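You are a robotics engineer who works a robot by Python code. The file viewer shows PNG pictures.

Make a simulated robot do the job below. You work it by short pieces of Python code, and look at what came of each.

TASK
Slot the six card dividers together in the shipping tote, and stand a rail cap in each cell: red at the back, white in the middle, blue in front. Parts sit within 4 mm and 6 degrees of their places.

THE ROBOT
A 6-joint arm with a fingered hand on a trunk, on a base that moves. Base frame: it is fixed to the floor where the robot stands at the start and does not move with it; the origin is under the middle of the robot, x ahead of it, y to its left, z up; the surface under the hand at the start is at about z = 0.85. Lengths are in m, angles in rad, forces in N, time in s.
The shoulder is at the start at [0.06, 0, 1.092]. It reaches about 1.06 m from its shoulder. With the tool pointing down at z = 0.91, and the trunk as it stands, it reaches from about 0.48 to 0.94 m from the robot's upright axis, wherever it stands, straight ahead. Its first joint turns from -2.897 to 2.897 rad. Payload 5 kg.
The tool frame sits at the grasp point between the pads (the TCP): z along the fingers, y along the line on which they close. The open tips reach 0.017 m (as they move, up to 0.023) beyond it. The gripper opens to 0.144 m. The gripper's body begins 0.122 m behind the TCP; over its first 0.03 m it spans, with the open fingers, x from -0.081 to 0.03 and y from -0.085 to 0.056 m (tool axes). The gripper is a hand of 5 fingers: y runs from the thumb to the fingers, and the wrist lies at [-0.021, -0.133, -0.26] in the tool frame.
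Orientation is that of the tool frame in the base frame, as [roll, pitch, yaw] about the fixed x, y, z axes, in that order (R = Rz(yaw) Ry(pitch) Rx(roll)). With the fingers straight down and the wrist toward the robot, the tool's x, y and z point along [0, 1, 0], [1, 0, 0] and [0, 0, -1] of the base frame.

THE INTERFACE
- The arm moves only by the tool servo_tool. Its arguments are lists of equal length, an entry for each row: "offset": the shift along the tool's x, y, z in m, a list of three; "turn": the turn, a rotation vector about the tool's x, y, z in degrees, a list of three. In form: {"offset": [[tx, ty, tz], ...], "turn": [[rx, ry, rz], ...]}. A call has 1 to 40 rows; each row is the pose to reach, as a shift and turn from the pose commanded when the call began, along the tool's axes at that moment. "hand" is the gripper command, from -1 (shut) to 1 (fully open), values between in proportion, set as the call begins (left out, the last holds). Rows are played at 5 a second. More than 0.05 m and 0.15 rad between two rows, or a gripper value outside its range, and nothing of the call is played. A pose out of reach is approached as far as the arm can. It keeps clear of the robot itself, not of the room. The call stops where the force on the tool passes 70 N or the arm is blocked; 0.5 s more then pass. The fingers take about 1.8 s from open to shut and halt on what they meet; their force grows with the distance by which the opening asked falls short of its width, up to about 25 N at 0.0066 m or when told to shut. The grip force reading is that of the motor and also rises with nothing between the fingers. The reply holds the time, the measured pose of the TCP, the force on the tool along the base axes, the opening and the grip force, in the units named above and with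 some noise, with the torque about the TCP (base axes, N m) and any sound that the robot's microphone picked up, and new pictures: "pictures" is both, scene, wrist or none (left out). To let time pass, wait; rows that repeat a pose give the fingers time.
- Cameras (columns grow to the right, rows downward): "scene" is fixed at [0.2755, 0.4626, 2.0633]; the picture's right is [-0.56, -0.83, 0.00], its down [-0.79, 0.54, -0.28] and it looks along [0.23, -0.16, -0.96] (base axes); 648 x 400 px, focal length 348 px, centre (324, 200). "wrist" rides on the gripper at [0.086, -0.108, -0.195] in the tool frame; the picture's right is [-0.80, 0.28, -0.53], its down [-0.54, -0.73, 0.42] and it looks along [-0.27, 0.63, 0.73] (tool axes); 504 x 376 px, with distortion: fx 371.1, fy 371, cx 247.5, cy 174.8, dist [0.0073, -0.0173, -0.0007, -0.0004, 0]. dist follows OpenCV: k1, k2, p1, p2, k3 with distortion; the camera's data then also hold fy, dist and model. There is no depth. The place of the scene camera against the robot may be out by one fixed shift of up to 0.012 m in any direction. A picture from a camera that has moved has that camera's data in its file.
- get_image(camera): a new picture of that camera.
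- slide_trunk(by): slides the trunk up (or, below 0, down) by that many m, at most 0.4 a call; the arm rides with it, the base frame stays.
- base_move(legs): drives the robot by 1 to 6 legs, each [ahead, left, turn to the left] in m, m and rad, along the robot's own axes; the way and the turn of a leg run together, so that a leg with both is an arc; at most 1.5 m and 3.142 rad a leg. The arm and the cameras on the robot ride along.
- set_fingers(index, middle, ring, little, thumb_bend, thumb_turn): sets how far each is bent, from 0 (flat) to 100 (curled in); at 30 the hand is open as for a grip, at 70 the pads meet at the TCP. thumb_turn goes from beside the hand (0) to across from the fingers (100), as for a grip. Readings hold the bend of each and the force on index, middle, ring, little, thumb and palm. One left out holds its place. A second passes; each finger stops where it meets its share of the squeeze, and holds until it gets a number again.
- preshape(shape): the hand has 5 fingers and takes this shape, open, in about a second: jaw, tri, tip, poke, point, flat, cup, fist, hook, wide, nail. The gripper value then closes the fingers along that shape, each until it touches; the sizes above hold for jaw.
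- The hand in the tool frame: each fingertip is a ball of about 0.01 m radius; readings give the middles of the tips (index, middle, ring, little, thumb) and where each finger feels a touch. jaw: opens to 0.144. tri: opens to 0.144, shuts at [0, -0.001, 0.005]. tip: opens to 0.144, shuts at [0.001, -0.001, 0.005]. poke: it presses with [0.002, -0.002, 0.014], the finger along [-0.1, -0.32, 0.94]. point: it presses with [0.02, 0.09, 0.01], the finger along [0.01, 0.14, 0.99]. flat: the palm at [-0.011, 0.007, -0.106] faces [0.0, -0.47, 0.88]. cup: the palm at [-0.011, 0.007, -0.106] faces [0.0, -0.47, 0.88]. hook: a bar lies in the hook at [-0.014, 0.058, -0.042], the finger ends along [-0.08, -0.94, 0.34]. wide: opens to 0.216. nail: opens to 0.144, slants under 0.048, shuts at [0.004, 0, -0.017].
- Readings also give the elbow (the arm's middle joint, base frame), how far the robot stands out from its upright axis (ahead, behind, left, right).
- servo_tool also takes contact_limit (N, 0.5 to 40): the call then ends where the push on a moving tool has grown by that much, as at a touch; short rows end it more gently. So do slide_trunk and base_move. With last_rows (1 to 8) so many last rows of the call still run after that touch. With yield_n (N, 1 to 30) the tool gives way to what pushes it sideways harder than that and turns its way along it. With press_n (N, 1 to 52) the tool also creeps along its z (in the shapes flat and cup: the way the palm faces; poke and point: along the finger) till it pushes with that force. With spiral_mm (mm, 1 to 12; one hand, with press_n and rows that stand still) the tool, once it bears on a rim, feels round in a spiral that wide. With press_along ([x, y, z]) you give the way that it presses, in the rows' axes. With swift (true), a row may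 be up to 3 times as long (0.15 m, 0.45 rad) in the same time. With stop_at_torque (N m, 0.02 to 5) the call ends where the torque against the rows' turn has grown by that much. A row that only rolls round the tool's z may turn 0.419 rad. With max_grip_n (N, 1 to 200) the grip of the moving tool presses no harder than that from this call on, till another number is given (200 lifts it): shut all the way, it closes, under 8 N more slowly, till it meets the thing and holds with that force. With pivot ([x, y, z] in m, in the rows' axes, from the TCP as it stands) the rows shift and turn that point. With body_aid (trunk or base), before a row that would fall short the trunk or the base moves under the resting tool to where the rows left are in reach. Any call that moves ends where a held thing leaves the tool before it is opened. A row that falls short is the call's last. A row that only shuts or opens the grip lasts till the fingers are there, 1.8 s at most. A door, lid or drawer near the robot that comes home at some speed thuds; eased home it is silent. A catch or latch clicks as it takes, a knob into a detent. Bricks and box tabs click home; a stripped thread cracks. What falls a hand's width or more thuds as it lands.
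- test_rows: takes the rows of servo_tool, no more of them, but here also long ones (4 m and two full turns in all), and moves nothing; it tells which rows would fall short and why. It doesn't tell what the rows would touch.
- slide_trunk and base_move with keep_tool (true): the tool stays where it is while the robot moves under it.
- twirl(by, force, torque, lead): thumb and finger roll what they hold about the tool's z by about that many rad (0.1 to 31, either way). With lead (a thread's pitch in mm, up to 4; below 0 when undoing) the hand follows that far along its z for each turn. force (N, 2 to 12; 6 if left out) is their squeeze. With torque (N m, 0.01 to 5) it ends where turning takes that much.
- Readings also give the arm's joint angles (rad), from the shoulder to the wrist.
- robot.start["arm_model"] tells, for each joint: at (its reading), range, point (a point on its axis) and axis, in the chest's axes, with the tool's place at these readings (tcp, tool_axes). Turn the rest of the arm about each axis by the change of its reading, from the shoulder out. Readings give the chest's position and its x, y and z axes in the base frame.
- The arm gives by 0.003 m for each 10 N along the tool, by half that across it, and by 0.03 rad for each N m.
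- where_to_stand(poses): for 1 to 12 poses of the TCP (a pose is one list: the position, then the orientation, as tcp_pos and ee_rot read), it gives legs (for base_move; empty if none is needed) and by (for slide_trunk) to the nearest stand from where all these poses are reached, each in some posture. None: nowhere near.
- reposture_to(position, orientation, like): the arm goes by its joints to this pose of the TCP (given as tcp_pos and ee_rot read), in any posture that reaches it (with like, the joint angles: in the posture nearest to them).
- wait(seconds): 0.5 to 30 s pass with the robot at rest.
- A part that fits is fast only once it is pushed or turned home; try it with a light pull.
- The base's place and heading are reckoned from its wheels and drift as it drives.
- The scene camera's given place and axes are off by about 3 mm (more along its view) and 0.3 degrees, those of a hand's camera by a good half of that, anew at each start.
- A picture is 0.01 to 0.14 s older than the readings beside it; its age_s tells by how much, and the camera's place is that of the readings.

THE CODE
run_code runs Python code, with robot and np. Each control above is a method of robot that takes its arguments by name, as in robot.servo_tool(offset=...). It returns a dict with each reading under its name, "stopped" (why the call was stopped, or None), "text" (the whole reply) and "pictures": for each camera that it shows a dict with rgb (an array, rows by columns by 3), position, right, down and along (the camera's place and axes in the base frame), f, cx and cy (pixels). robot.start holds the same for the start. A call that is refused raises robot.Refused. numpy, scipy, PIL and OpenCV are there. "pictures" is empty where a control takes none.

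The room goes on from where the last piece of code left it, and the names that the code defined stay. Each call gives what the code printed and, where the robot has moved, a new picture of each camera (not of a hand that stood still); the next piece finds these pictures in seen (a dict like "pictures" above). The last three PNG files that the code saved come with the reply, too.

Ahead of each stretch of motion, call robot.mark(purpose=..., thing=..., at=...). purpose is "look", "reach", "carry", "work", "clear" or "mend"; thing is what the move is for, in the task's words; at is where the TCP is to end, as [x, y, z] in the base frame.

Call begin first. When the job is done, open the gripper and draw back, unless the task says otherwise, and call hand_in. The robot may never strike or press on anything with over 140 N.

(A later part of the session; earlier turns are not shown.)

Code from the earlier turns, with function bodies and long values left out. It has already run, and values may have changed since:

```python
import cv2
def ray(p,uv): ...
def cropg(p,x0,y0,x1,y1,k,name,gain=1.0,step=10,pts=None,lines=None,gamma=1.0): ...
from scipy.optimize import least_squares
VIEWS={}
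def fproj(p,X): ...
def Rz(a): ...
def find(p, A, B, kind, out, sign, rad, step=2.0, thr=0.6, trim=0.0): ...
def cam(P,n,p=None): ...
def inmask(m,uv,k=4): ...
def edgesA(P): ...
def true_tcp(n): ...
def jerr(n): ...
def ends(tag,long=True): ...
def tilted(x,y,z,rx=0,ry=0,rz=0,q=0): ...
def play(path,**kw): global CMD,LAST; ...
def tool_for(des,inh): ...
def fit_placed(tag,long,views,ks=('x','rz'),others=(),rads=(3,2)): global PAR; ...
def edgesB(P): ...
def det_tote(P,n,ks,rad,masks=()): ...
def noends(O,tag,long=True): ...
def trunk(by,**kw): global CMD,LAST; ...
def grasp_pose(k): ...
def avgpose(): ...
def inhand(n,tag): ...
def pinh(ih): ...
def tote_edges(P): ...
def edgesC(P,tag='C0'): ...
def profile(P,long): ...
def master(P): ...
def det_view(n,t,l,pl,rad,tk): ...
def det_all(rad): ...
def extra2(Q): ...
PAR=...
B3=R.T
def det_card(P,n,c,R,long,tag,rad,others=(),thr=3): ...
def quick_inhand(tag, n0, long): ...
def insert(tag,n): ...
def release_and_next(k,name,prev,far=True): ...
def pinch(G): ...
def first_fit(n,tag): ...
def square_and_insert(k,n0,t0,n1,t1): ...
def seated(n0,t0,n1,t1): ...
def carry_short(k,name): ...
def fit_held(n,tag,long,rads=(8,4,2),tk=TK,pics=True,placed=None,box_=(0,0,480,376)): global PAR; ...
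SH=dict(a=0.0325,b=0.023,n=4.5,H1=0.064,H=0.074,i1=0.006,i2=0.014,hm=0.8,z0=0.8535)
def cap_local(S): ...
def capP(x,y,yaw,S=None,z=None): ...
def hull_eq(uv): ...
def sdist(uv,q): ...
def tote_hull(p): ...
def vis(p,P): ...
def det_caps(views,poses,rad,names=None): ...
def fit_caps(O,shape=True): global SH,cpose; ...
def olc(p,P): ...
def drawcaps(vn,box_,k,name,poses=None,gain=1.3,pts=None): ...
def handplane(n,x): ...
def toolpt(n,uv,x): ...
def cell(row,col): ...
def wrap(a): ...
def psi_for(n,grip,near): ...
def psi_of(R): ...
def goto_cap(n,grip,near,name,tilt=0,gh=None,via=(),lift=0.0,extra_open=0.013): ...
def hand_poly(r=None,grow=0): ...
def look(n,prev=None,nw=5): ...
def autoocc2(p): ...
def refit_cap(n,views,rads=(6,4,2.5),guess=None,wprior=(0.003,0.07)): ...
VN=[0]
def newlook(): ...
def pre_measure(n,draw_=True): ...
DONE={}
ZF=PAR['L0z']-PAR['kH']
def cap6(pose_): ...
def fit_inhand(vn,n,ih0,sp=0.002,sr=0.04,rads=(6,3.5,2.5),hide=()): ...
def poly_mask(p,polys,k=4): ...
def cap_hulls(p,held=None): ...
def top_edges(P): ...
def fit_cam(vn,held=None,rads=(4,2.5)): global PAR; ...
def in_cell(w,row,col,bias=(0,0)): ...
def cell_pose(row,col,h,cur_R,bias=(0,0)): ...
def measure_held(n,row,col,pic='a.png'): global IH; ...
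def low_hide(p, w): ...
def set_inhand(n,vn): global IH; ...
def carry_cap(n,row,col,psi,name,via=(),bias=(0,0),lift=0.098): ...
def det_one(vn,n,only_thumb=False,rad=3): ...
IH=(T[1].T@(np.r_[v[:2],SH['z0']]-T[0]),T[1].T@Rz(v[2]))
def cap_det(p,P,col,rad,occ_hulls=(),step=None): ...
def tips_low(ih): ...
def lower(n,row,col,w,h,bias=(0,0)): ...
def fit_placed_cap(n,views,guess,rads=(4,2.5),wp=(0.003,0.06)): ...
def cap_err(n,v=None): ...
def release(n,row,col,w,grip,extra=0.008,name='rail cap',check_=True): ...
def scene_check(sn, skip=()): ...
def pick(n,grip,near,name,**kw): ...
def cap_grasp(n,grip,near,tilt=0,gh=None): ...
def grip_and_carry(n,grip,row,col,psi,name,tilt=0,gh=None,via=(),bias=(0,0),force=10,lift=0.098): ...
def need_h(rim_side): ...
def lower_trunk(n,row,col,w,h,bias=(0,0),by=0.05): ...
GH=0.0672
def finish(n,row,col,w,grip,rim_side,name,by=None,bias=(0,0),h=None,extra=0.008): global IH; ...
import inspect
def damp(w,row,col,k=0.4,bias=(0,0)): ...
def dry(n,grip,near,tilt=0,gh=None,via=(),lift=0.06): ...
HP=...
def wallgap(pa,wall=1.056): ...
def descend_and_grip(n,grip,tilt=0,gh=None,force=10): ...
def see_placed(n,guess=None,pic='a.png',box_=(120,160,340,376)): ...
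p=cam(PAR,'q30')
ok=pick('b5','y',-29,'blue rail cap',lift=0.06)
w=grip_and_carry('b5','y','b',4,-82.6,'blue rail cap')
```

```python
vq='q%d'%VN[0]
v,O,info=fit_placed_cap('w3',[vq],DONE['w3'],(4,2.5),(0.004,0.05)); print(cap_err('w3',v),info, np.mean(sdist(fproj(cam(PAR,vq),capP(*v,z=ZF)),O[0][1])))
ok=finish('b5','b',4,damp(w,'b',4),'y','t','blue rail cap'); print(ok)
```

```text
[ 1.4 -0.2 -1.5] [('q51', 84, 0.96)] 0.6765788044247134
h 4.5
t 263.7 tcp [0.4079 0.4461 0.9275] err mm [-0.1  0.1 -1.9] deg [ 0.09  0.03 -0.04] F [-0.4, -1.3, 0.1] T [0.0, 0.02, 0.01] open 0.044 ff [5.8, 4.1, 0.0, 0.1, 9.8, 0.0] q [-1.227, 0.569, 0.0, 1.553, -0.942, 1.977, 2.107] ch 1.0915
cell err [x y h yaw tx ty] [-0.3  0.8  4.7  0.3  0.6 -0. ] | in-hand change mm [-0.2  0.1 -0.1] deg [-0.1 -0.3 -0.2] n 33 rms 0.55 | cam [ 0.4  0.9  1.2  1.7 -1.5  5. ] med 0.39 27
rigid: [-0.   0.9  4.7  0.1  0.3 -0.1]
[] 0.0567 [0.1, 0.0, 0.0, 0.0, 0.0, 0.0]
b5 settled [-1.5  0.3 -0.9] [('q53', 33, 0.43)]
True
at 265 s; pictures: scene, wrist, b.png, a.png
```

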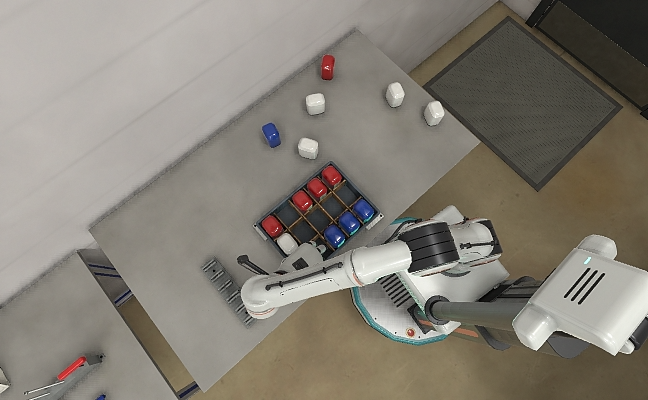

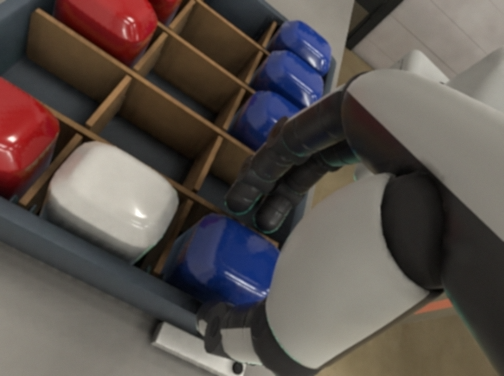

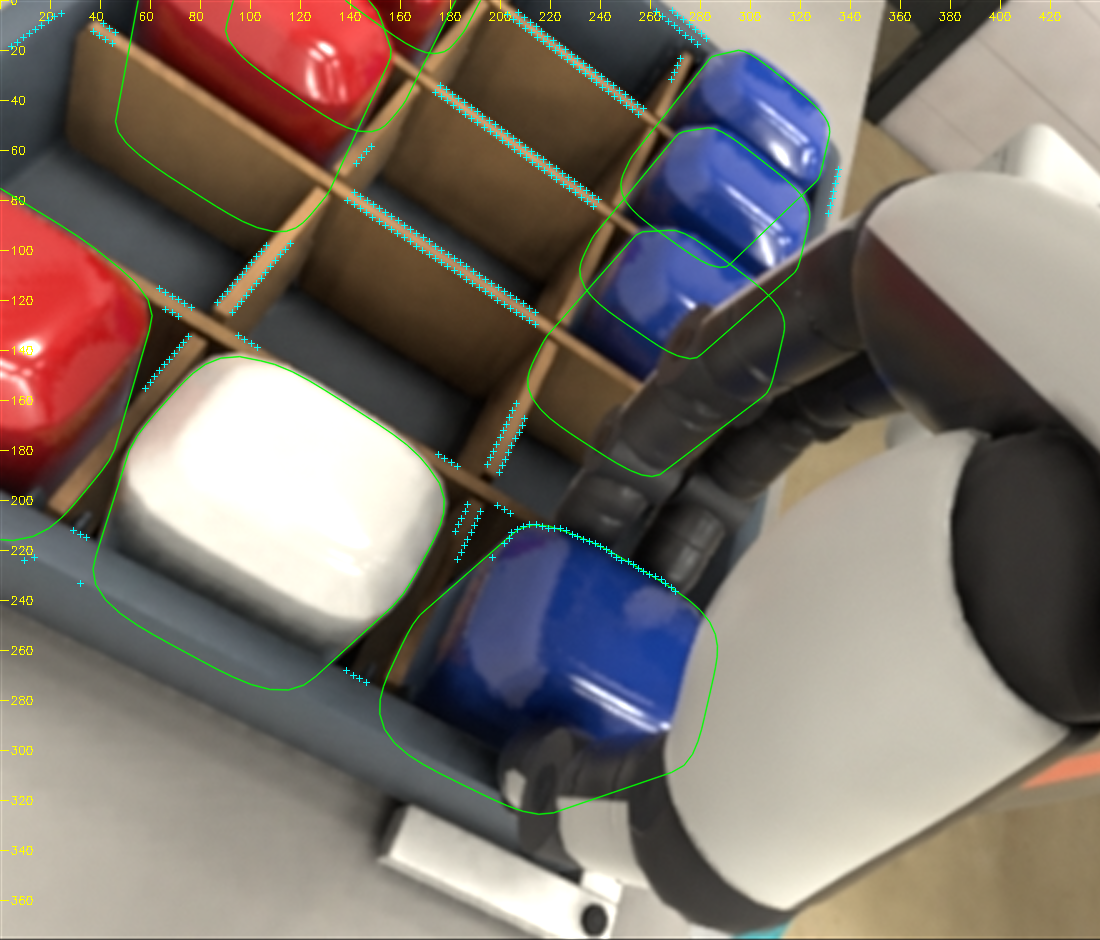

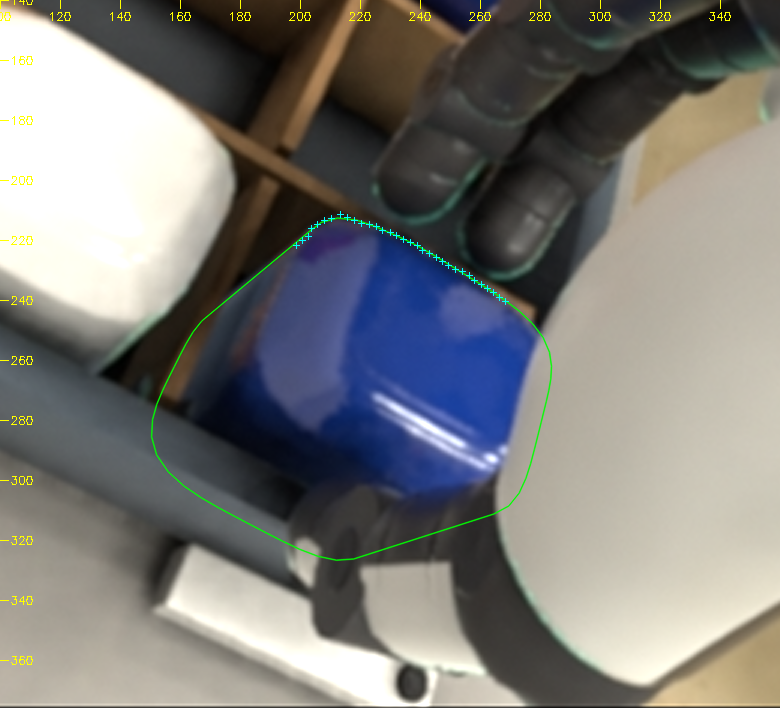

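```python
src=inspect.getsource(cap_det).replace("(0.6 if wr else 0.35)","((0.6 if wr else 0.35) if col!='w' else (-0.2 if wr else 0.0))")
exec(src)
v,O,info=fit_placed_cap('w3',['q51','q52','q53'],DONE['w3'],(4,2.5),(0.004,0.05)); print(cap_err('w3',v),info, [np.mean(sdist(fproj(cam(PAR,o[0]),capP(*v,z=ZF)),o[1])).round(2) for o in O]); DONE['w3']=v
v,O,info=fit_placed_cap('w3',['q49_s'],DONE['w3'],(4,2.5),(0.004,0.05)); print(cap_err('w3',v),info, [np.mean(sdist(fproj(cam(PAR,o[0]),capP(*v,z=ZF)),o[1])).round(2) for o in O])
p=cam(PAR,'q49'); 
for uv in [(10,188.5),(120,188.5),(220,188.5)]:
    d=ray(p,np.array([uv],float))[0]; X=p['position']+d*(0.8537-p['position'][2])/d[2]; print((B3@X).round(4))
HP[5]=[0.018,0.064,-0.052,0.013]
for t in (0,6):
    G=cap_grasp('r5','x',-41,t); print(t,wallgap([G]))
pa=dry('r5','x',-41,tilt=6,gh=GH-0.001); print(wallgap(pa))
```

```text
[ 1.3  0.1 -1.6] [('q51', 82, 0.49), ('q52', 93, 0.42), ('q53', 94, 0.53)] [np.float64(0.09), np.float64(0.28), np.float64(0.43)]
[0.5 1.  0.1] [('q49_s', 55, 0.15)] [np.float64(0.09)]
[ 1.0554 -0.222   0.8537]
[ 1.0558 -0.3011  0.8537]
[ 1.0562 -0.4008  0.8537]
0 (array([5.]), array([5]))
6 (array([9.]), array([5]))
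rows 22 ok | min [-1.23  0.31  0.98 -1.11  0.89  0.74] max [ 0.03  0.87  1.79 -0.71  2.11  2.07  0.  ] step [0.08 0.08 0.13 0.07 0.09 0.13]
[[-1.23  0.56  1.54 -0.97  2.03  2.07  0.  ]
 [-1.23  0.52  1.51 -1.02  2.11  2.01  0.  ]
 [-1.18  0.46  1.56 -1.05  2.08  1.95  0.  ]
 [-1.11  0.42  1.63 -1.06  1.99  1.92  0.  ]
 [-1.04  0.38  1.68 -1.07  1.9   1.89  0.  ]
 [-0.97  0.35  1.73 -1.08  1.82  1.85  0.  ]
 [-0.89  0.33  1.76 -1.09  1.73  1.81  0.  ]
 [-0.81  0.31  1.78 -1.1   1.64  1.77  0.  ]
 [-0.73  0.31  1.79 -1.11  1.55  1.72  0.  ]
 [-0.64  0.31  1.79 -1.11  1.45  1.67  0.  ]
 [-0.56  0.32  1.78 -1.11  1.37  1.62  0.  ]
 [-0.48  0.34  1.75 -1.1   1.28  1.56  0.  ]
 [-0.4   0.37  1.71 -1.08  1.2   1.49  0.  ]
 [-0.33  0.41  1.65 -1.06  1.12  1.42  0.  ]
 [-0.26  0.46  1.58 -1.02  1.05  1.34  0.  ]
 [-0.19  0.52  1.5  -0.98  0.99  1.24  0.  ]
 [-0.13  0.59  1.39 -0.92  0.95  1.12  0.  ]
 [-0.07  0.67  1.27 -0.85  0.92  0.99  0.  ]
 [-0.02  0.75  1.14 -0.78  0.92  0.86  0.  ]
 [ 0.01  0.82  1.02 -0.73  0.93  0.76  0.  ]
 [ 0.03  0.86  0.98 -0.71  0.91  0.74  0.  ]
 [ 0.03  0.87  0.99 -0.71  0.89  0.75  0.  ]
 [ 0.03  0.9   1.02 -0.73  0.83  0.82  0.  ]]
(array([481., 481., 461., 437., 413., 390., 366., 343., 319., 296., 273., 249., 222., 191., 159., 128.,  97.,  66.,  38.,  18.,   9.,   9.]), array([0, 0, 0, 0, 0, 0, 0, 0, 0, 0, 0, 0, 5, 5, 5, 5, 5, 5, 5, 5, 5, 5]))
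at 265 s; pictures: scene, wrist
```

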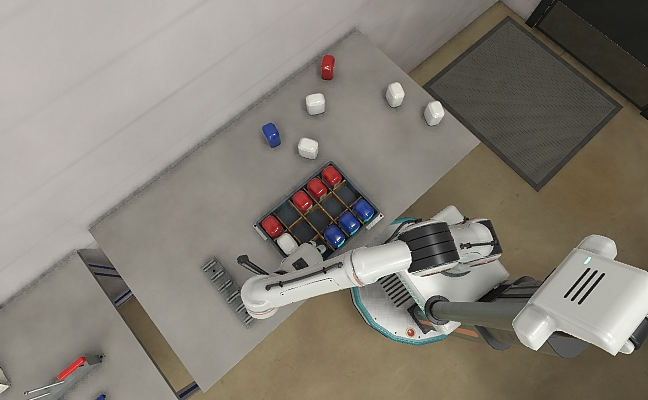

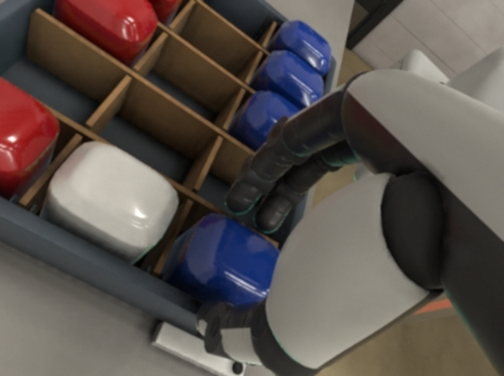

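```python
ok=pick('r5','x',-41,'red rail cap',lift=0.06,tilt=3); print(ok)
```

```text
rows 22 ok | min [-1.23  0.32  0.91 -1.11  0.97  0.7 ] max [ 0.01  0.9   1.77 -0.76  2.11  2.07  0.  ] step [0.08 0.09 0.14 0.06 0.09 0.13]
t 270.7 tcp [ 0.997  -0.0499  0.9544] err mm [ 0.1  0.4 -0.5] deg [ 0.25 -0.03 -0.04] F [0.2, -0.6, 0.0] T [-0.03, 0.03, 0.01] open 0.0795 ff [0.1, 0.0, 0.1, 0.1, 0.1, 0.2] q [0.009, 0.892, 0.0, 0.939, -0.763, 0.97, 0.724] ch 1.0903
r5 shift mm [-0.5 -0.2] deg -1.0 [('q54', 89, 0.6), ('q54_s', 36, 0.38)]
doubt: [] | placed by scene:  b3[0.2 0.6 1.4] b1[ 0.  -1.2  2.2] b4[ 0.4 -1.7  1.9] r3[ 0.3 -0.5  1. ] r1[0.2 1.1 2.6] r2[-1.1  1.6  1.4] w3[0.5 0.9 0.1] r4[-1.2  1.3  3.7] b5[-1.4  0.2  3.8]
True
at 271 s; pictures: scene, wrist, a.png
```

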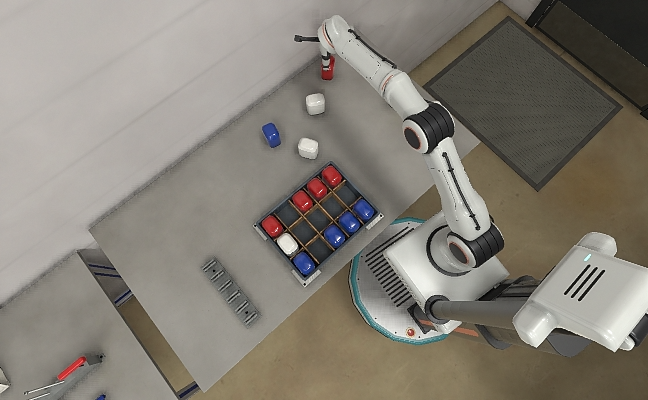

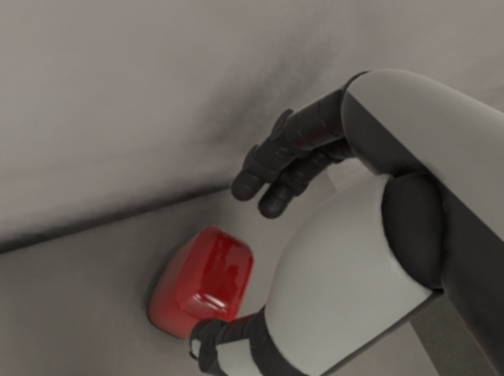

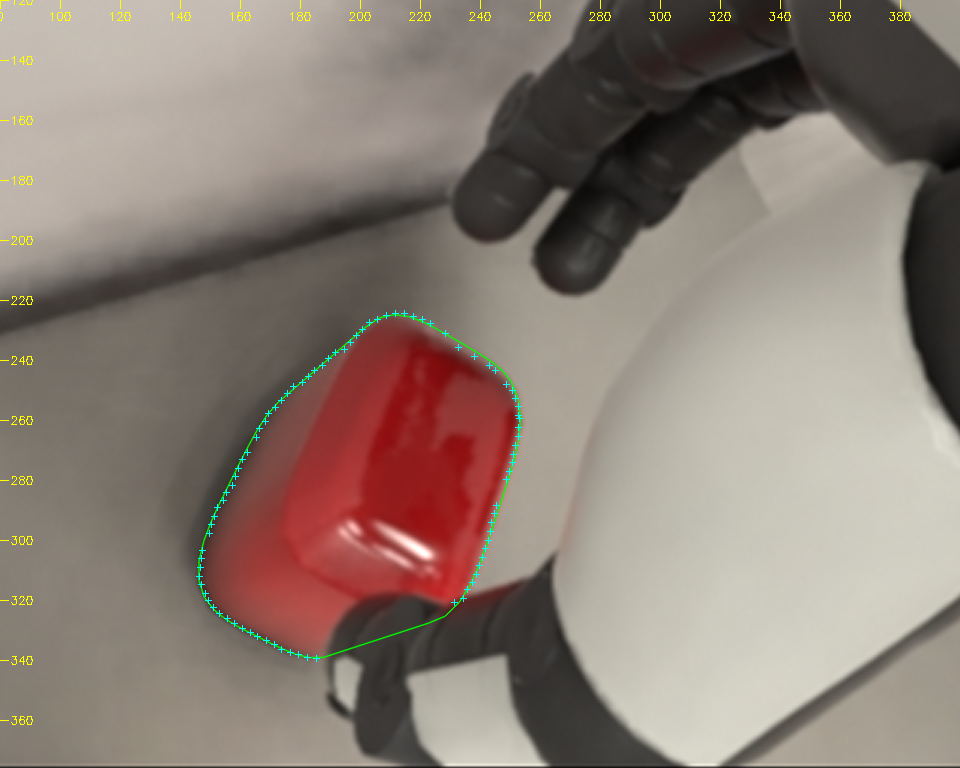

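```python
w=grip_and_carry('r5','x','r',3,7.4,'red rail cap',tilt=3,gh=GH+0.0008)
```

```text
grasp err [ 1.4 -0.4 -0.3]
t 273.6 tcp [ 0.9979 -0.0512  0.9219] err mm [ 1.2 -0.2 -0.3] deg [ 0.01 -0.04 -0.07] F [0.3, -0.9, -0.9] T [0.0, -0.03, 0.01] open 0.0613 ff [4.3, 4.9, 0.0, 0.0, 9.1, 0.0] q [0.005, 0.927, 0.0, 0.958, -0.787, 0.923, 0.794] ch 1.0903
[[0.0129, 0.0397, 0.0061], [-0.0127, 0.0407, 0.0057], [-0.035, -0.0104, -0.0872], [-0.0509, -0.0097, -0.0947], [-0.0003, -0.043, 0.0044]] 10.6 ['touch: [[0.0119, 0.0316, 0.0065], [-0.0109, 0.0328, 0.0066], -, -, [-0.0003, -0.034, 0.0061]]']
on grip, cap moved [ 0.6 -0.7  0.3] [('q55', 68, 0.59)]
foot in tool [-3.9 -1.6 67.6]
tip bottoms above foot [53.  52.1 54.1]
rows 20 ok | min [-0.86  0.05  0.85 -0.91  0.68  0.63] max [ 0.01  0.91  2.06 -0.74  1.1   1.12  0.  ] step [0.08 0.12 0.18 0.03 0.09 0.08]
t 278.7 tcp [0.5799 0.3994 0.9875] err mm [ 0.3 -1.9  0. ] deg [ 0.04  0.05 -0.29] F [-0.4, 0.0, -0.7] T [0.05, 0.0, 0.02] open 0.061 ff [4.4, 4.7, 0.0, 0.0, 8.9, 0.1] q [-0.859, 0.096, 0.0, 2.056, -0.916, 0.677, 1.127] ch 1.0918
cell err [x y h yaw tx ty] [-0.6 -0.  64.3 -1.  -1.1 -0.7] | in-hand change mm [ 0.7 -0.7  0.5] deg [-1.2  0.6  0.6] n 88 rms 0.43 | cam [ 1.  -0.5 -2.   0.4 -1.1  2.3] med 0.19 12
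at 279 s; pictures: scene, wrist, a.png
```

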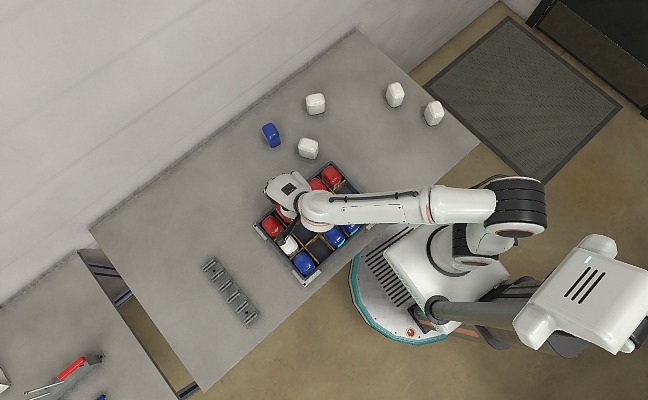

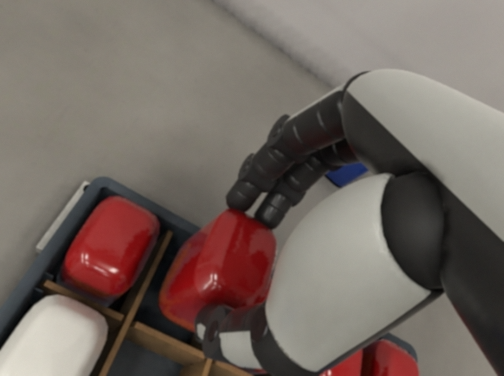

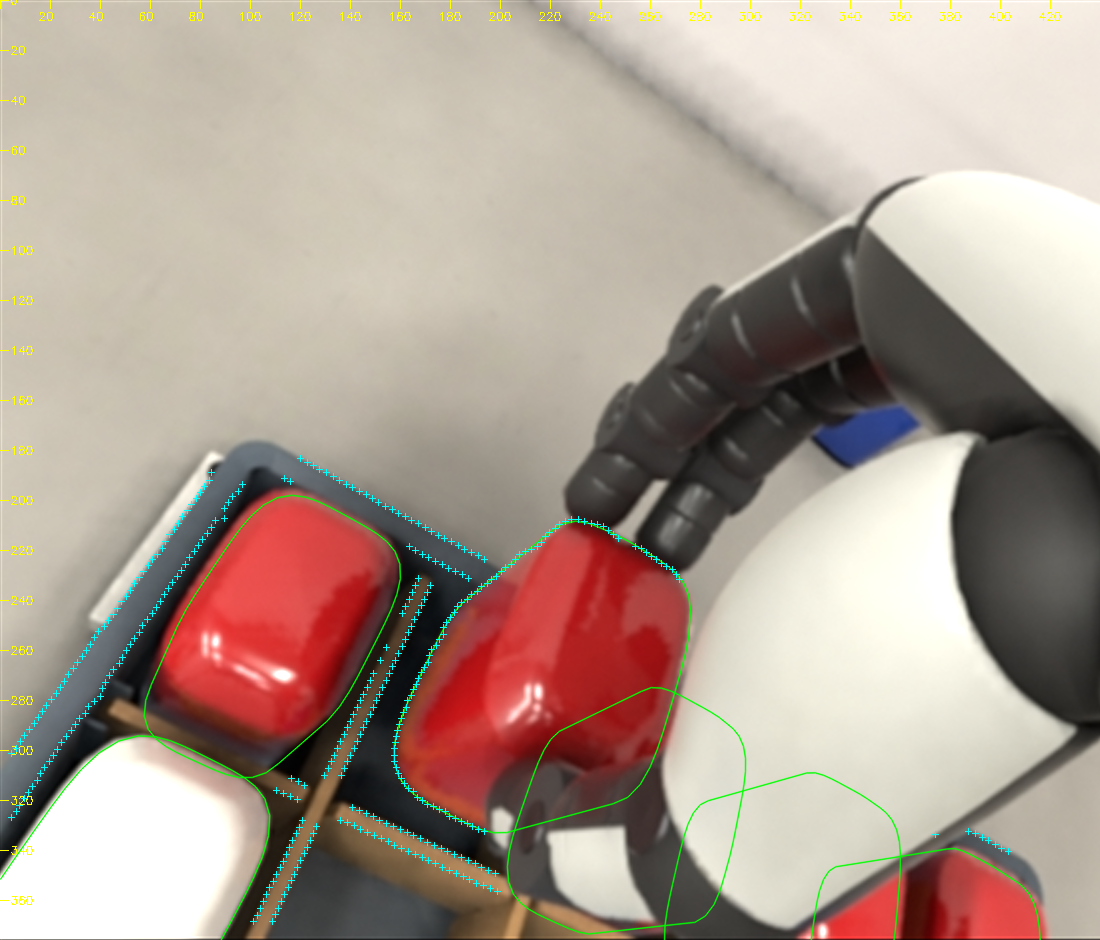

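```python
vq='q%d'%VN[0]
v,O,info=fit_placed_cap('r4',[vq,'q48'],DONE['r4'],(4,2.5),(0.004,0.05)); print('r4',cap_err('r4',v),info); DONE['r4']=v
ok=finish('r5','r',3,damp(w,'r',3),'x','f','red rail cap'); print(ok)
```

```text
r4 [ 0.5  0.4 -0.8] [('q56', 80, 1.38), ('q48', 36, 0.93)]
h 3.9
t 280.2 tcp [0.5818 0.4013 0.9261] err mm [ 1.3 -0.6 -0.9] deg [-0.04 -0.33 -0.19] F [-0.8, 0.3, 1.4] T [0.01, -0.07, -0.02] open 0.061 ff [4.4, 7.9, 0.1, 0.0, 9.5, 0.1] q [-0.853, 0.197, 0.0, 2.093, -1.03, 0.567, 1.304] ch 1.0919
cell err [x y h yaw tx ty] [ 0.8  0.   4.6 -0.2 -0.9 -0.2] | in-hand change mm [ 0.1 -0.2  0.2] deg [-0.7  0.1  0.3] n 35 rms 0.57 | cam [ 3.  -0.3 -2.6  0.3 -5.3  3.1] med 0.27 10
rigid: [ 0.6 -0.1  4.8  0.1 -0.3 -0.1]
[] 0.0759 [0.0, 0.0, 0.0, 0.0, 0.0, 0.0]
r5 settled [ 1.3 -1.   0.1] [('q58', 28, 0.73)]
True
at 282 s; pictures: scene, wrist, b.png, a.png
```

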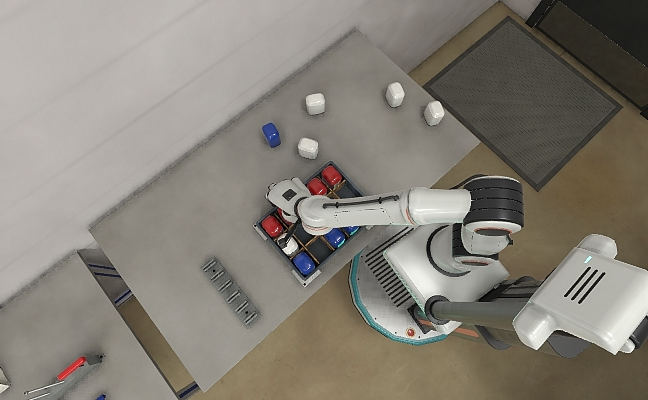

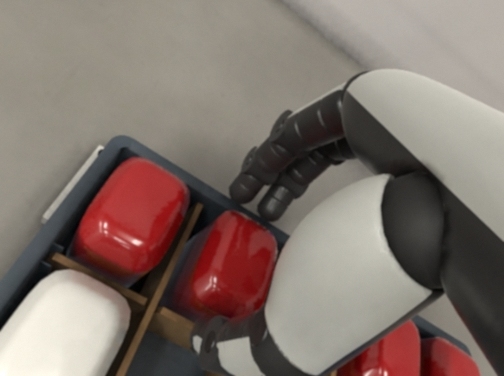

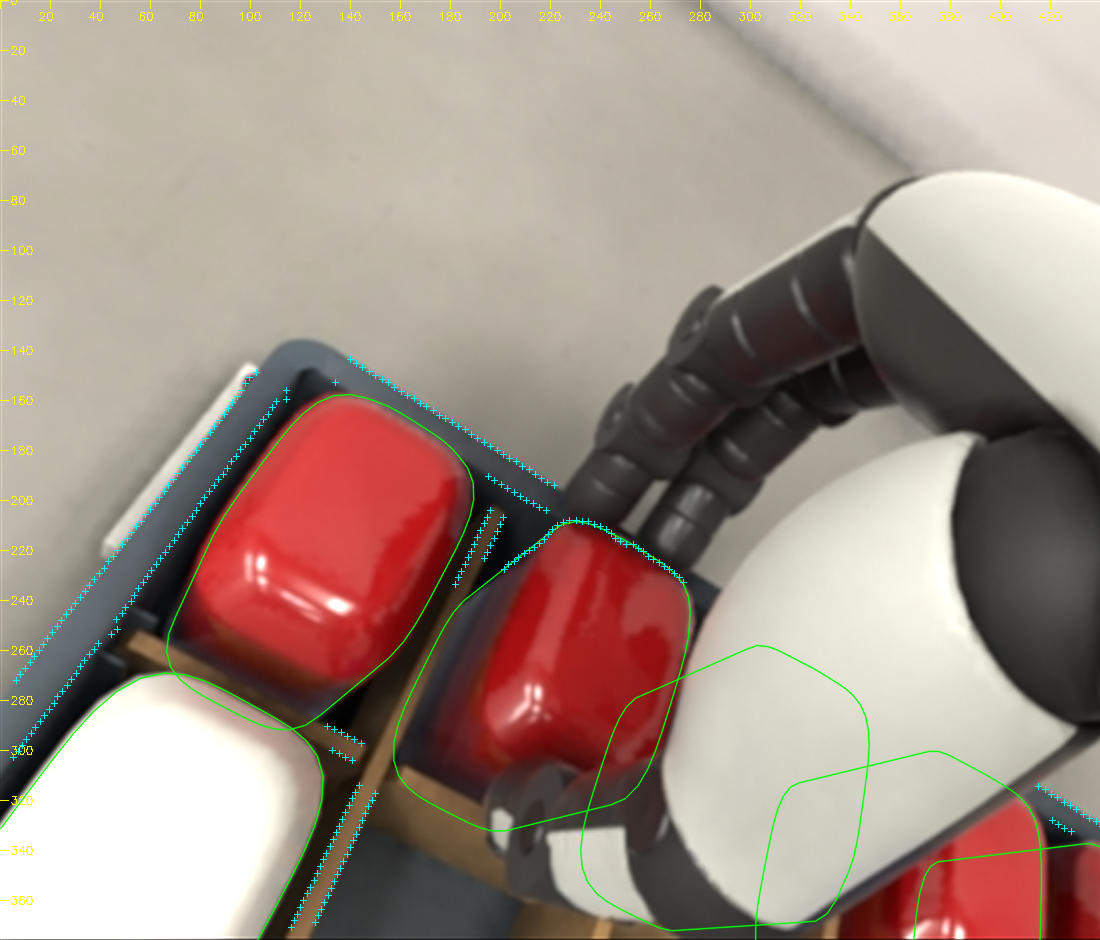

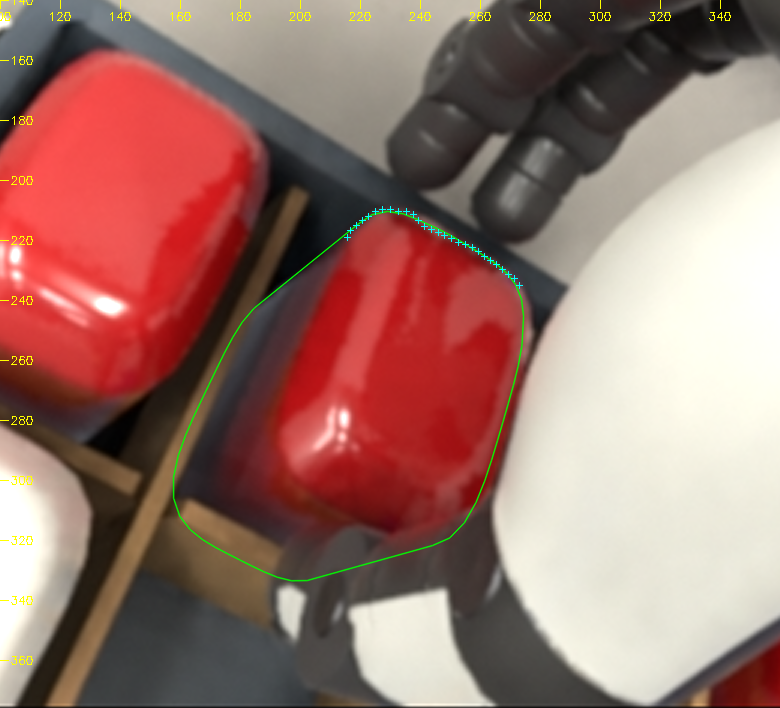

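```python
ok=pick('b2','x',-7,'blue rail cap',lift=0.06); print(ok)
```

```text
rows 12 ok | min [-0.85  0.14  1.36 -0.98  0.59  0.72] max [-0.44  0.64  2.08 -0.75  0.79  1.23  0.  ] step [0.07 0.07 0.11 0.07 0.06 0.11]
t 285.0 tcp [0.8712 0.2883 0.9539] err mm [ 0.6 -0.6 -1.1] deg [ 0.21 -0.12  0.09] F [-0.1, 0.3, -0.2] T [-0.02, 0.02, 0.01] open 0.0799 ff [0.1, 0.0, 0.0, 0.0, 0.0, 0.0] q [-0.44, 0.63, 0.0, 1.381, -0.768, 0.747, 0.761] ch 1.0913
b2 shift mm [-0.3  0.1] deg 1.7 [('q59', 92, 0.48), ('q59_s', 21, 0.27)]
doubt: [] | placed by scene:  b3[0.5 0.4 0.8] b1[-0.2 -1.1  2. ] b4[ 0.4 -1.6  2. ] r3[ 0.5 -0.6  0.4] r1[0.3 0.9 2. ] r2[-1.3  1.6  1.4] w3[ 0.5  0.9 -0. ] r4[-1.4  1.   4.4] b5[-1.5  0.2  5. ] r5[ 0.8 -0.9  2.4]
True
at 285 s; pictures: scene, wrist, a.png
```

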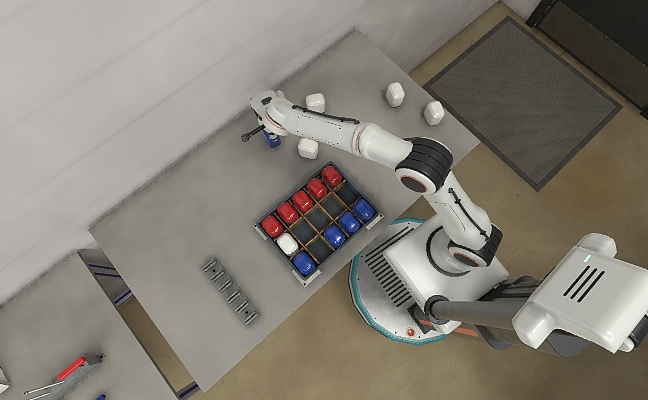

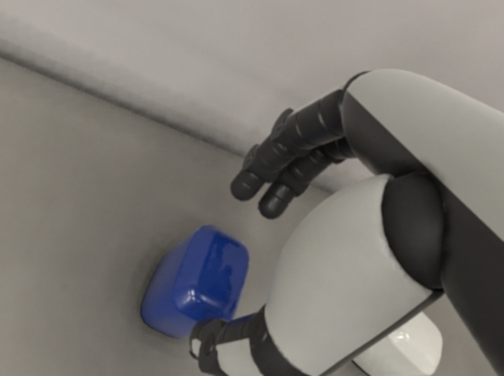

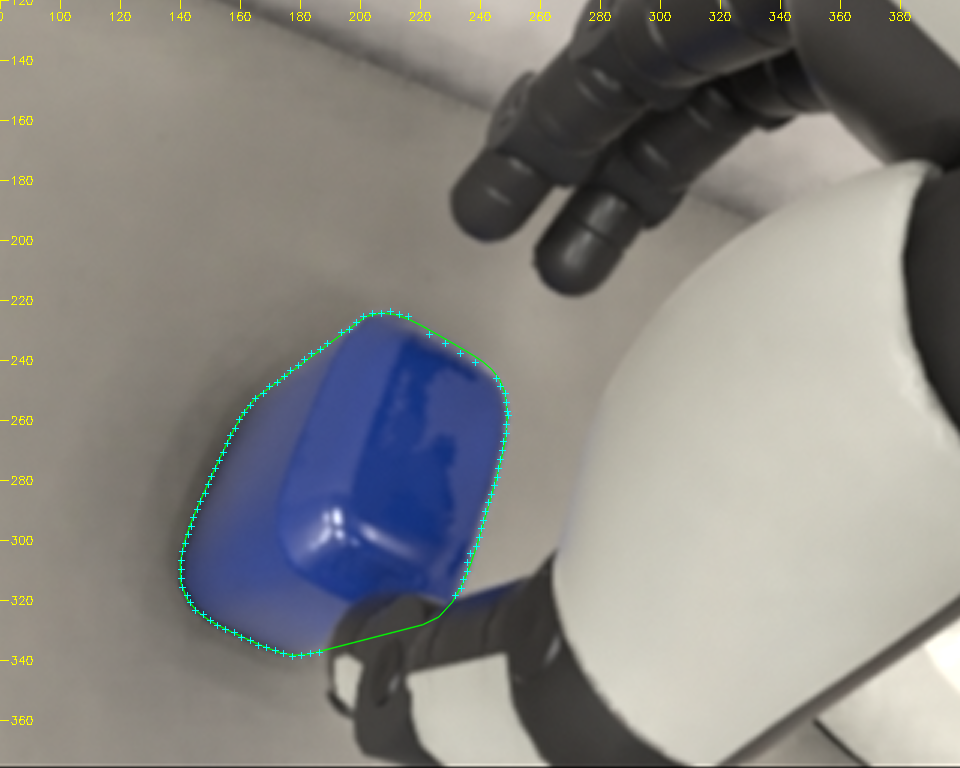

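```python
w=grip_and_carry('b2','x','b',3,7.4,'blue rail cap')
vq='q%d'%VN[0]
for m in ['b5','w3','r4']:
    v,O,info=fit_placed_cap(m,[vq],DONE[m],(4,2.5),(0.004,0.08)); print(m,cap_err(m,v),info)
```

```text
grasp err [-1.3 -0.5  1.6]
t 288.2 tcp [0.8696 0.2883 0.9225] err mm [ 0.1 -1.   0.5] deg [ 0.05 -0.1  -0.02] F [0.3, 0.2, -0.2] T [0.02, 0.01, 0.0] open 0.0613 ff [4.3, 5.2, 0.0, 0.0, 9.5, 0.0] q [-0.435, 0.658, 0.0, 1.419, -0.78, 0.667, 0.806] ch 1.0913
[[0.0124, 0.0405, 0.0047], [-0.0125, 0.0399, 0.0046], [-0.0353, -0.0091, -0.0887], [-0.0509, -0.0088, -0.0967], [0.0002, -0.0435, 0.0051]] 9.8 ['touch: [[0.0128, 0.0318, 0.0047], [-0.0109, 0.033, 0.0045], -, -, [0.0001, -0.0337, 0.0048]]']
on grip, cap moved [-0.5  0.1  0.3] [('q60', 75, 0.5)]
foot in tool [ 0.8 -1.3 68.3]
tip bottoms above foot [54.5 54.6 54. ]
rows 16 ok | min [-1.21 -0.2   1.33 -1.07  0.7   0.61] max [-0.43  0.65  2.33 -0.71  1.02  1.36  0.  ] step [0.1  0.1  0.14 0.04 0.09 0.09]
t 292.6 tcp [0.4169 0.3781 0.9864] err mm [-1.  -1.  -1.7] deg [-0.12  0.16 -0.09] F [0.0, -0.8, -0.6] T [-0.01, -0.01, 0.0] open 0.061 ff [4.4, 5.0, 0.1, 0.0, 9.3, 0.0] q [-1.208, -0.155, 0.0, 2.323, -1.065, 0.956, 1.358] ch 1.0902
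cell err [x y h yaw tx ty] [-0.1  0.3 66.3  0.2 -0.6  1.5] | in-hand change mm [ 2.2 -1.7 -1.4] deg [-1.7 -2.  -0.3] n 79 rms 1.01 | cam [  7.5  -4.5   0.1  -8.7 -15.5   2.3] med 0.34 14
b5 [0.2 0.9 2. ] [('q61', 80, 1.22)]
w3 [ 2.8  0.7 -1.2] [('q61', 65, 0.56)]
r4 [0.3 1.3 1.2] [('q61', 53, 0.76)]
at 293 s; pictures: scene, wrist, a.png
```

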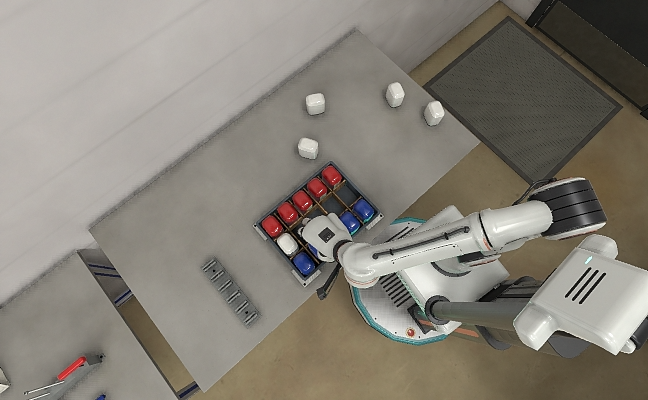

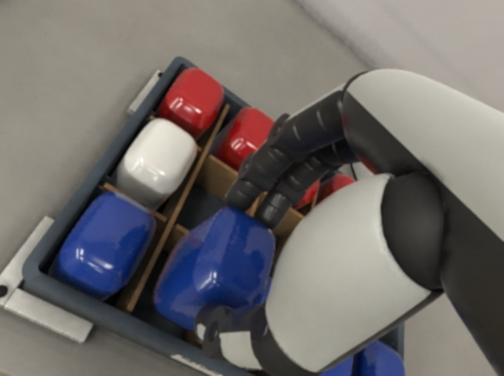

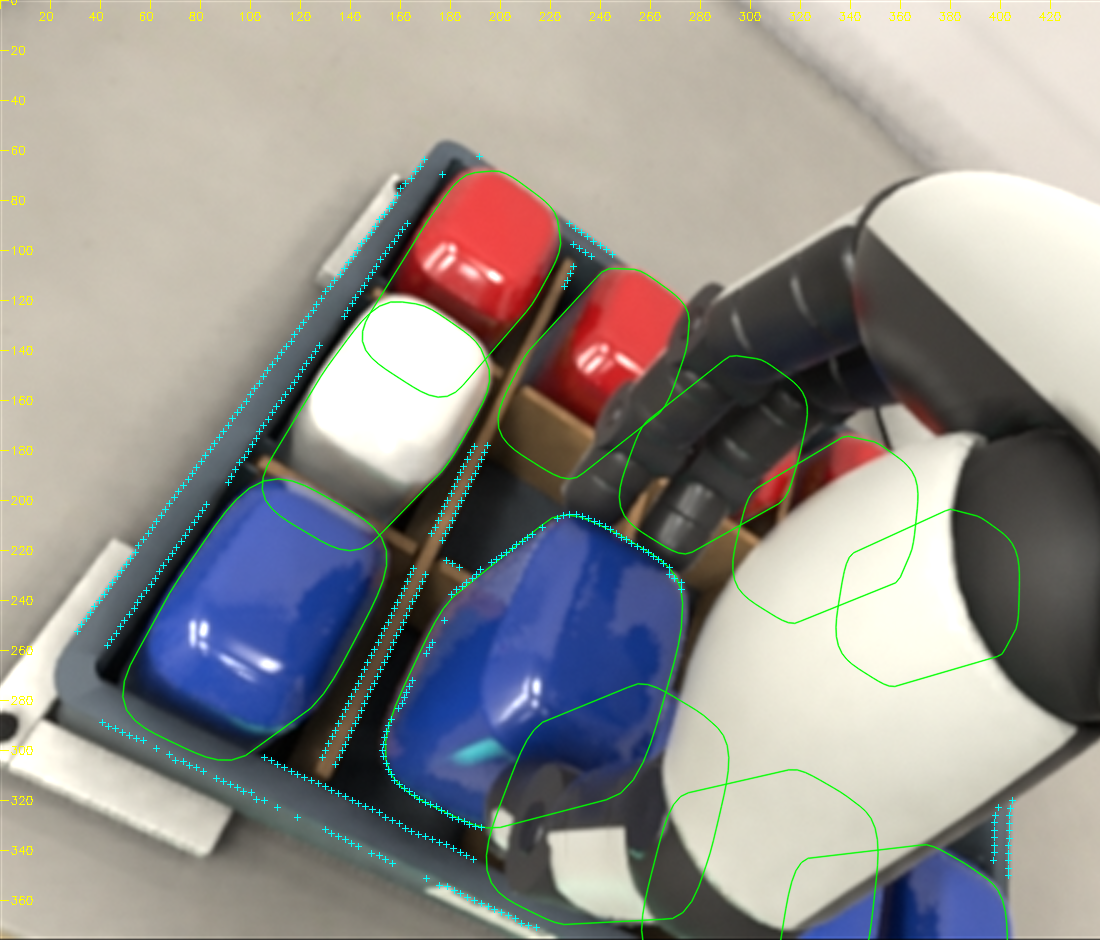

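```python
def sl1(r,f=0.7): return np.sign(r)*f*np.sqrt(2*(np.sqrt(1+(r/f)**2)-1))
def placed_edges(vn,n,v,rad,held=None):
    p=cam(PAR,vn); wr='dist' in p; P=capP(*v,z=ZF)
    if not vis(p,P): return np.zeros((0,2))
    d=np.linalg.norm(P.mean(0)-p['position']); oc=[]
    for m,u in DONE.items():
        Pm=capP(*u,z=ZF)
        if m!=n and vis(p,Pm) and (np.linalg.norm(Pm.mean(0)-p['position'])<d or m[0]==n[0] or n[0]=='w' or m[0]=='w'): oc.append(hull_eq(fproj(p,Pm[Pm[:,2]>0.9]))[0])
    if held is not None: oc.append(hull_eq(fproj(p,cap6(held)))[0])
    e=cap_det(p,P,n[0],rad*(1 if wr else 0.45),oc,step=2.5 if wr else 0.8)
    if len(e)==0: return e
    L=cap_local(SH); top=L[96:]@Rz(v[2]).T+[v[0],v[1],ZF]; ring=top[:48].copy(); ring[:,2]=0.913
    uvt=fproj(p,np.vstack([top,ring])); full=sdist(fproj(p,P),e); return e[np.abs(sdist(uvt,e)-full)<(0.4 if wr else 0.15)]
def tote_obs(vn,rad,held=None):
    E=top_edges(PAR); p=cam(PAR,vn); m=cv2.dilate(poly_mask(p,cap_hulls(p,held)),np.ones((17,17),np.uint8)); O=[]
    for k,(a,b,o,kd,s) in E.items():
        if k=='bf': continue
        f=find(p,a,b,kd,o,s,rad,step=3.0,thr=2.5 if '/' in k else 1.0)
        if f is None: continue
        t,e,nn=f; ok=~inmask(m,e)
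        if ok.sum()>2: O.append((vn,k,t[ok],e[ok],nn[ok]))
    if not O: return np.zeros((0,3)),np.zeros((0,2)),np.zeros((0,2)),np.zeros(0),O
    X=np.vstack([E[k][0]+t[:,None]*(E[k][1]-E[k][0]) for _,k,t,e,nn in O]); e=np.vstack([o[3] for o in O]); nn=np.vstack([o[4] for o in O])
    wt=np.concatenate([np.full(len(o[2]),min(1,np.sqrt(4/len(o[2])))/(0.6 if '/' in o[1] else 0.45)) for o in O])
    return X,e,nn,wt,O
fit_cam_old=fit_cam
def fit_cam(vn,held=None,rads=(4,2.5),skip=()):
    ks=['%s_%d'%(vn,i) for i in range(6)]
    for rad in rads:
        X,e,nn,wt,O=tote_obs(vn,rad,held)
        LM=[(capP(*u,z=ZF),placed_edges(vn,m,u,rad,held)) for m,u in DONE.items() if m not in skip]; LM=[l for l in LM if len(l[1])>8]
        def F(v):
            Q_=dict(PAR); Q_.update(zip(ks,v)); p=cam(Q_,vn)
            return np.concatenate([v[:3]/0.0012,v[3:]/0.004,sl1(np.sum((fproj(p,X)-e)*nn,1)*wt)]+[sl1(sdist(fproj(p,P),ee)/1.2*np.sqrt(min(1,3/len(ee)))) for P,ee in LM])
        r=least_squares(F,[PAR[k] for k in ks],x_scale=[.001]*6); PAR.update(zip(ks,r.x))
    res=np.sum((fproj(cam(PAR,vn),X)-e)*nn,1); return e,float(np.median(np.abs(res))),len(O)
for vn,n_ in [('q57',None),('q61','b2')]:
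    print(vn,'old',true_tcp(vn)[0].round(4),np.array(VIEWS[vn]['r']['tcp_pos']).round(4))
    for i in range(6): PAR['%s_%d'%(vn,i)]=0
    T=true_tcp(vn); w0=(T[0]+T[1]@IH[0],T[1]@IH[1])
    o=fit_cam(vn,w0,(5,4,2.5),skip=['r5'] if vn=='q57' else []); print(' new',true_tcp(vn)[0].round(4),np.round([PAR['%s_%d'%(vn,i)]*1e3 for i in range(6)],1),o[1:])
T=true_tcp('q61'); w=(T[0]+T[1]@IH[0],T[1]@IH[1]); print(in_cell(w,'b',3).round(1),(IH[0]*1e3).round(1))
for m in ['b5','w3','r4','r5']:
    v,O,info=fit_placed_cap(m,['q61'],DONE[m],(4,2.5),(0.004,0.08)); print(m,cap_err(m,v),info)
```

```text
q57 old [0.581  0.4006 0.9298] [0.5818 0.4013 0.9261]
 new [0.5811 0.4006 0.9292] [ 2.7  0.1 -2.2  1.7 -4.7  3.8] (0.2765400842056447, 10)
q61 old [0.4194 0.3781 0.99  ] [0.4169 0.3781 0.9864]
 new [0.4192 0.3784 0.9877] [ 3.3 -2.2  1.1 -2.7 -4.7  1.6] (0.5968959586992764, 18)
[ 0.1  0.4 64.1  0.2 -1.2  1.9] [ 0.9 -1.3 66.9]
b5 [-0.5  0.9  1.1] [('q61', 83, 0.89)]
w3 [ 1.9  0.6 -1.4] [('q61', 65, 0.48)]
r4 [-0.2  1.1  2.6] [('q61', 53, 0.68)]
r5 [ 1.9 -0.8  0.1] [('q61', 18, 0.35)]
at 293 s; pictures: none, as the robot has not moved
```

```python
IH=(IH[0]+np.array([-0.27,0.63,0.73])*0.0015,IH[1])
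T=true_tcp('q61'); w=(T[0]+T[1]@IH[0],T[1]@IH[1]); print(in_cell(w,'b',3).round(1),tips_low(IH))
ok=finish('b2','b',3,damp(w,'b',3),'x','t','blue rail cap',h=need_h('t')+0.001); print(ok)
```

```text
[ 1.  -0.  63.   0.2 -1.2  1.9] [0.05332261 0.05061927 0.0548075 ]
h 2.3
t 294.1 tcp [0.4191 0.3762 0.9265] err mm [ 0.8 -1.6 -1. ] deg [-0.33 -0.17  0.17] F [-1.0, 0.5, 0.9] T [0.03, -0.08, 0.0] open 0.0615 ff [4.4, 5.2, 0.1, 0.0, 9.5, 0.1] q [-1.18, -0.065, 0.0, 2.407, -1.143, 0.775, 1.592] ch 1.0902
cell err [x y h yaw tx ty] [ 1.4 -2.8  2.6 -0.9 -1.8 -0.3] | in-hand change mm [-1.1 -0.1  0.1] deg [-1.5  0.5  1. ] n 37 rms 0.66 | cam [ 2.5 -1.8 -0.1 -3.4 -5.   2.8] med 0.50 18
rigid: [ 0.7 -1.9  2.8  0.2 -0.3  0.2]
cell err [x y h yaw tx ty] [ 0.5 -0.4  2.6 -0.9 -0.7 -0.2] | in-hand change mm [-1.1 -0.2  0.1] deg [-0.7 -0.1  0.7] n 37 rms 0.87 | cam [ 2.4 -2.6 -0.3 -3.6 -5.4  1.6] med 0.40 17
rigid: [ 0.3  0.8  2.7 -0.2 -0.1 -0.4]
[] 0.0755 [0.0, 0.0, 0.0, 0.0, 0.0, 0.1]
b2 settled [ 1.7 -0.9 -1.9] [('q64', 27, 0.65)]
True
at 296 s; pictures: scene, wrist, b.png, a.png
```

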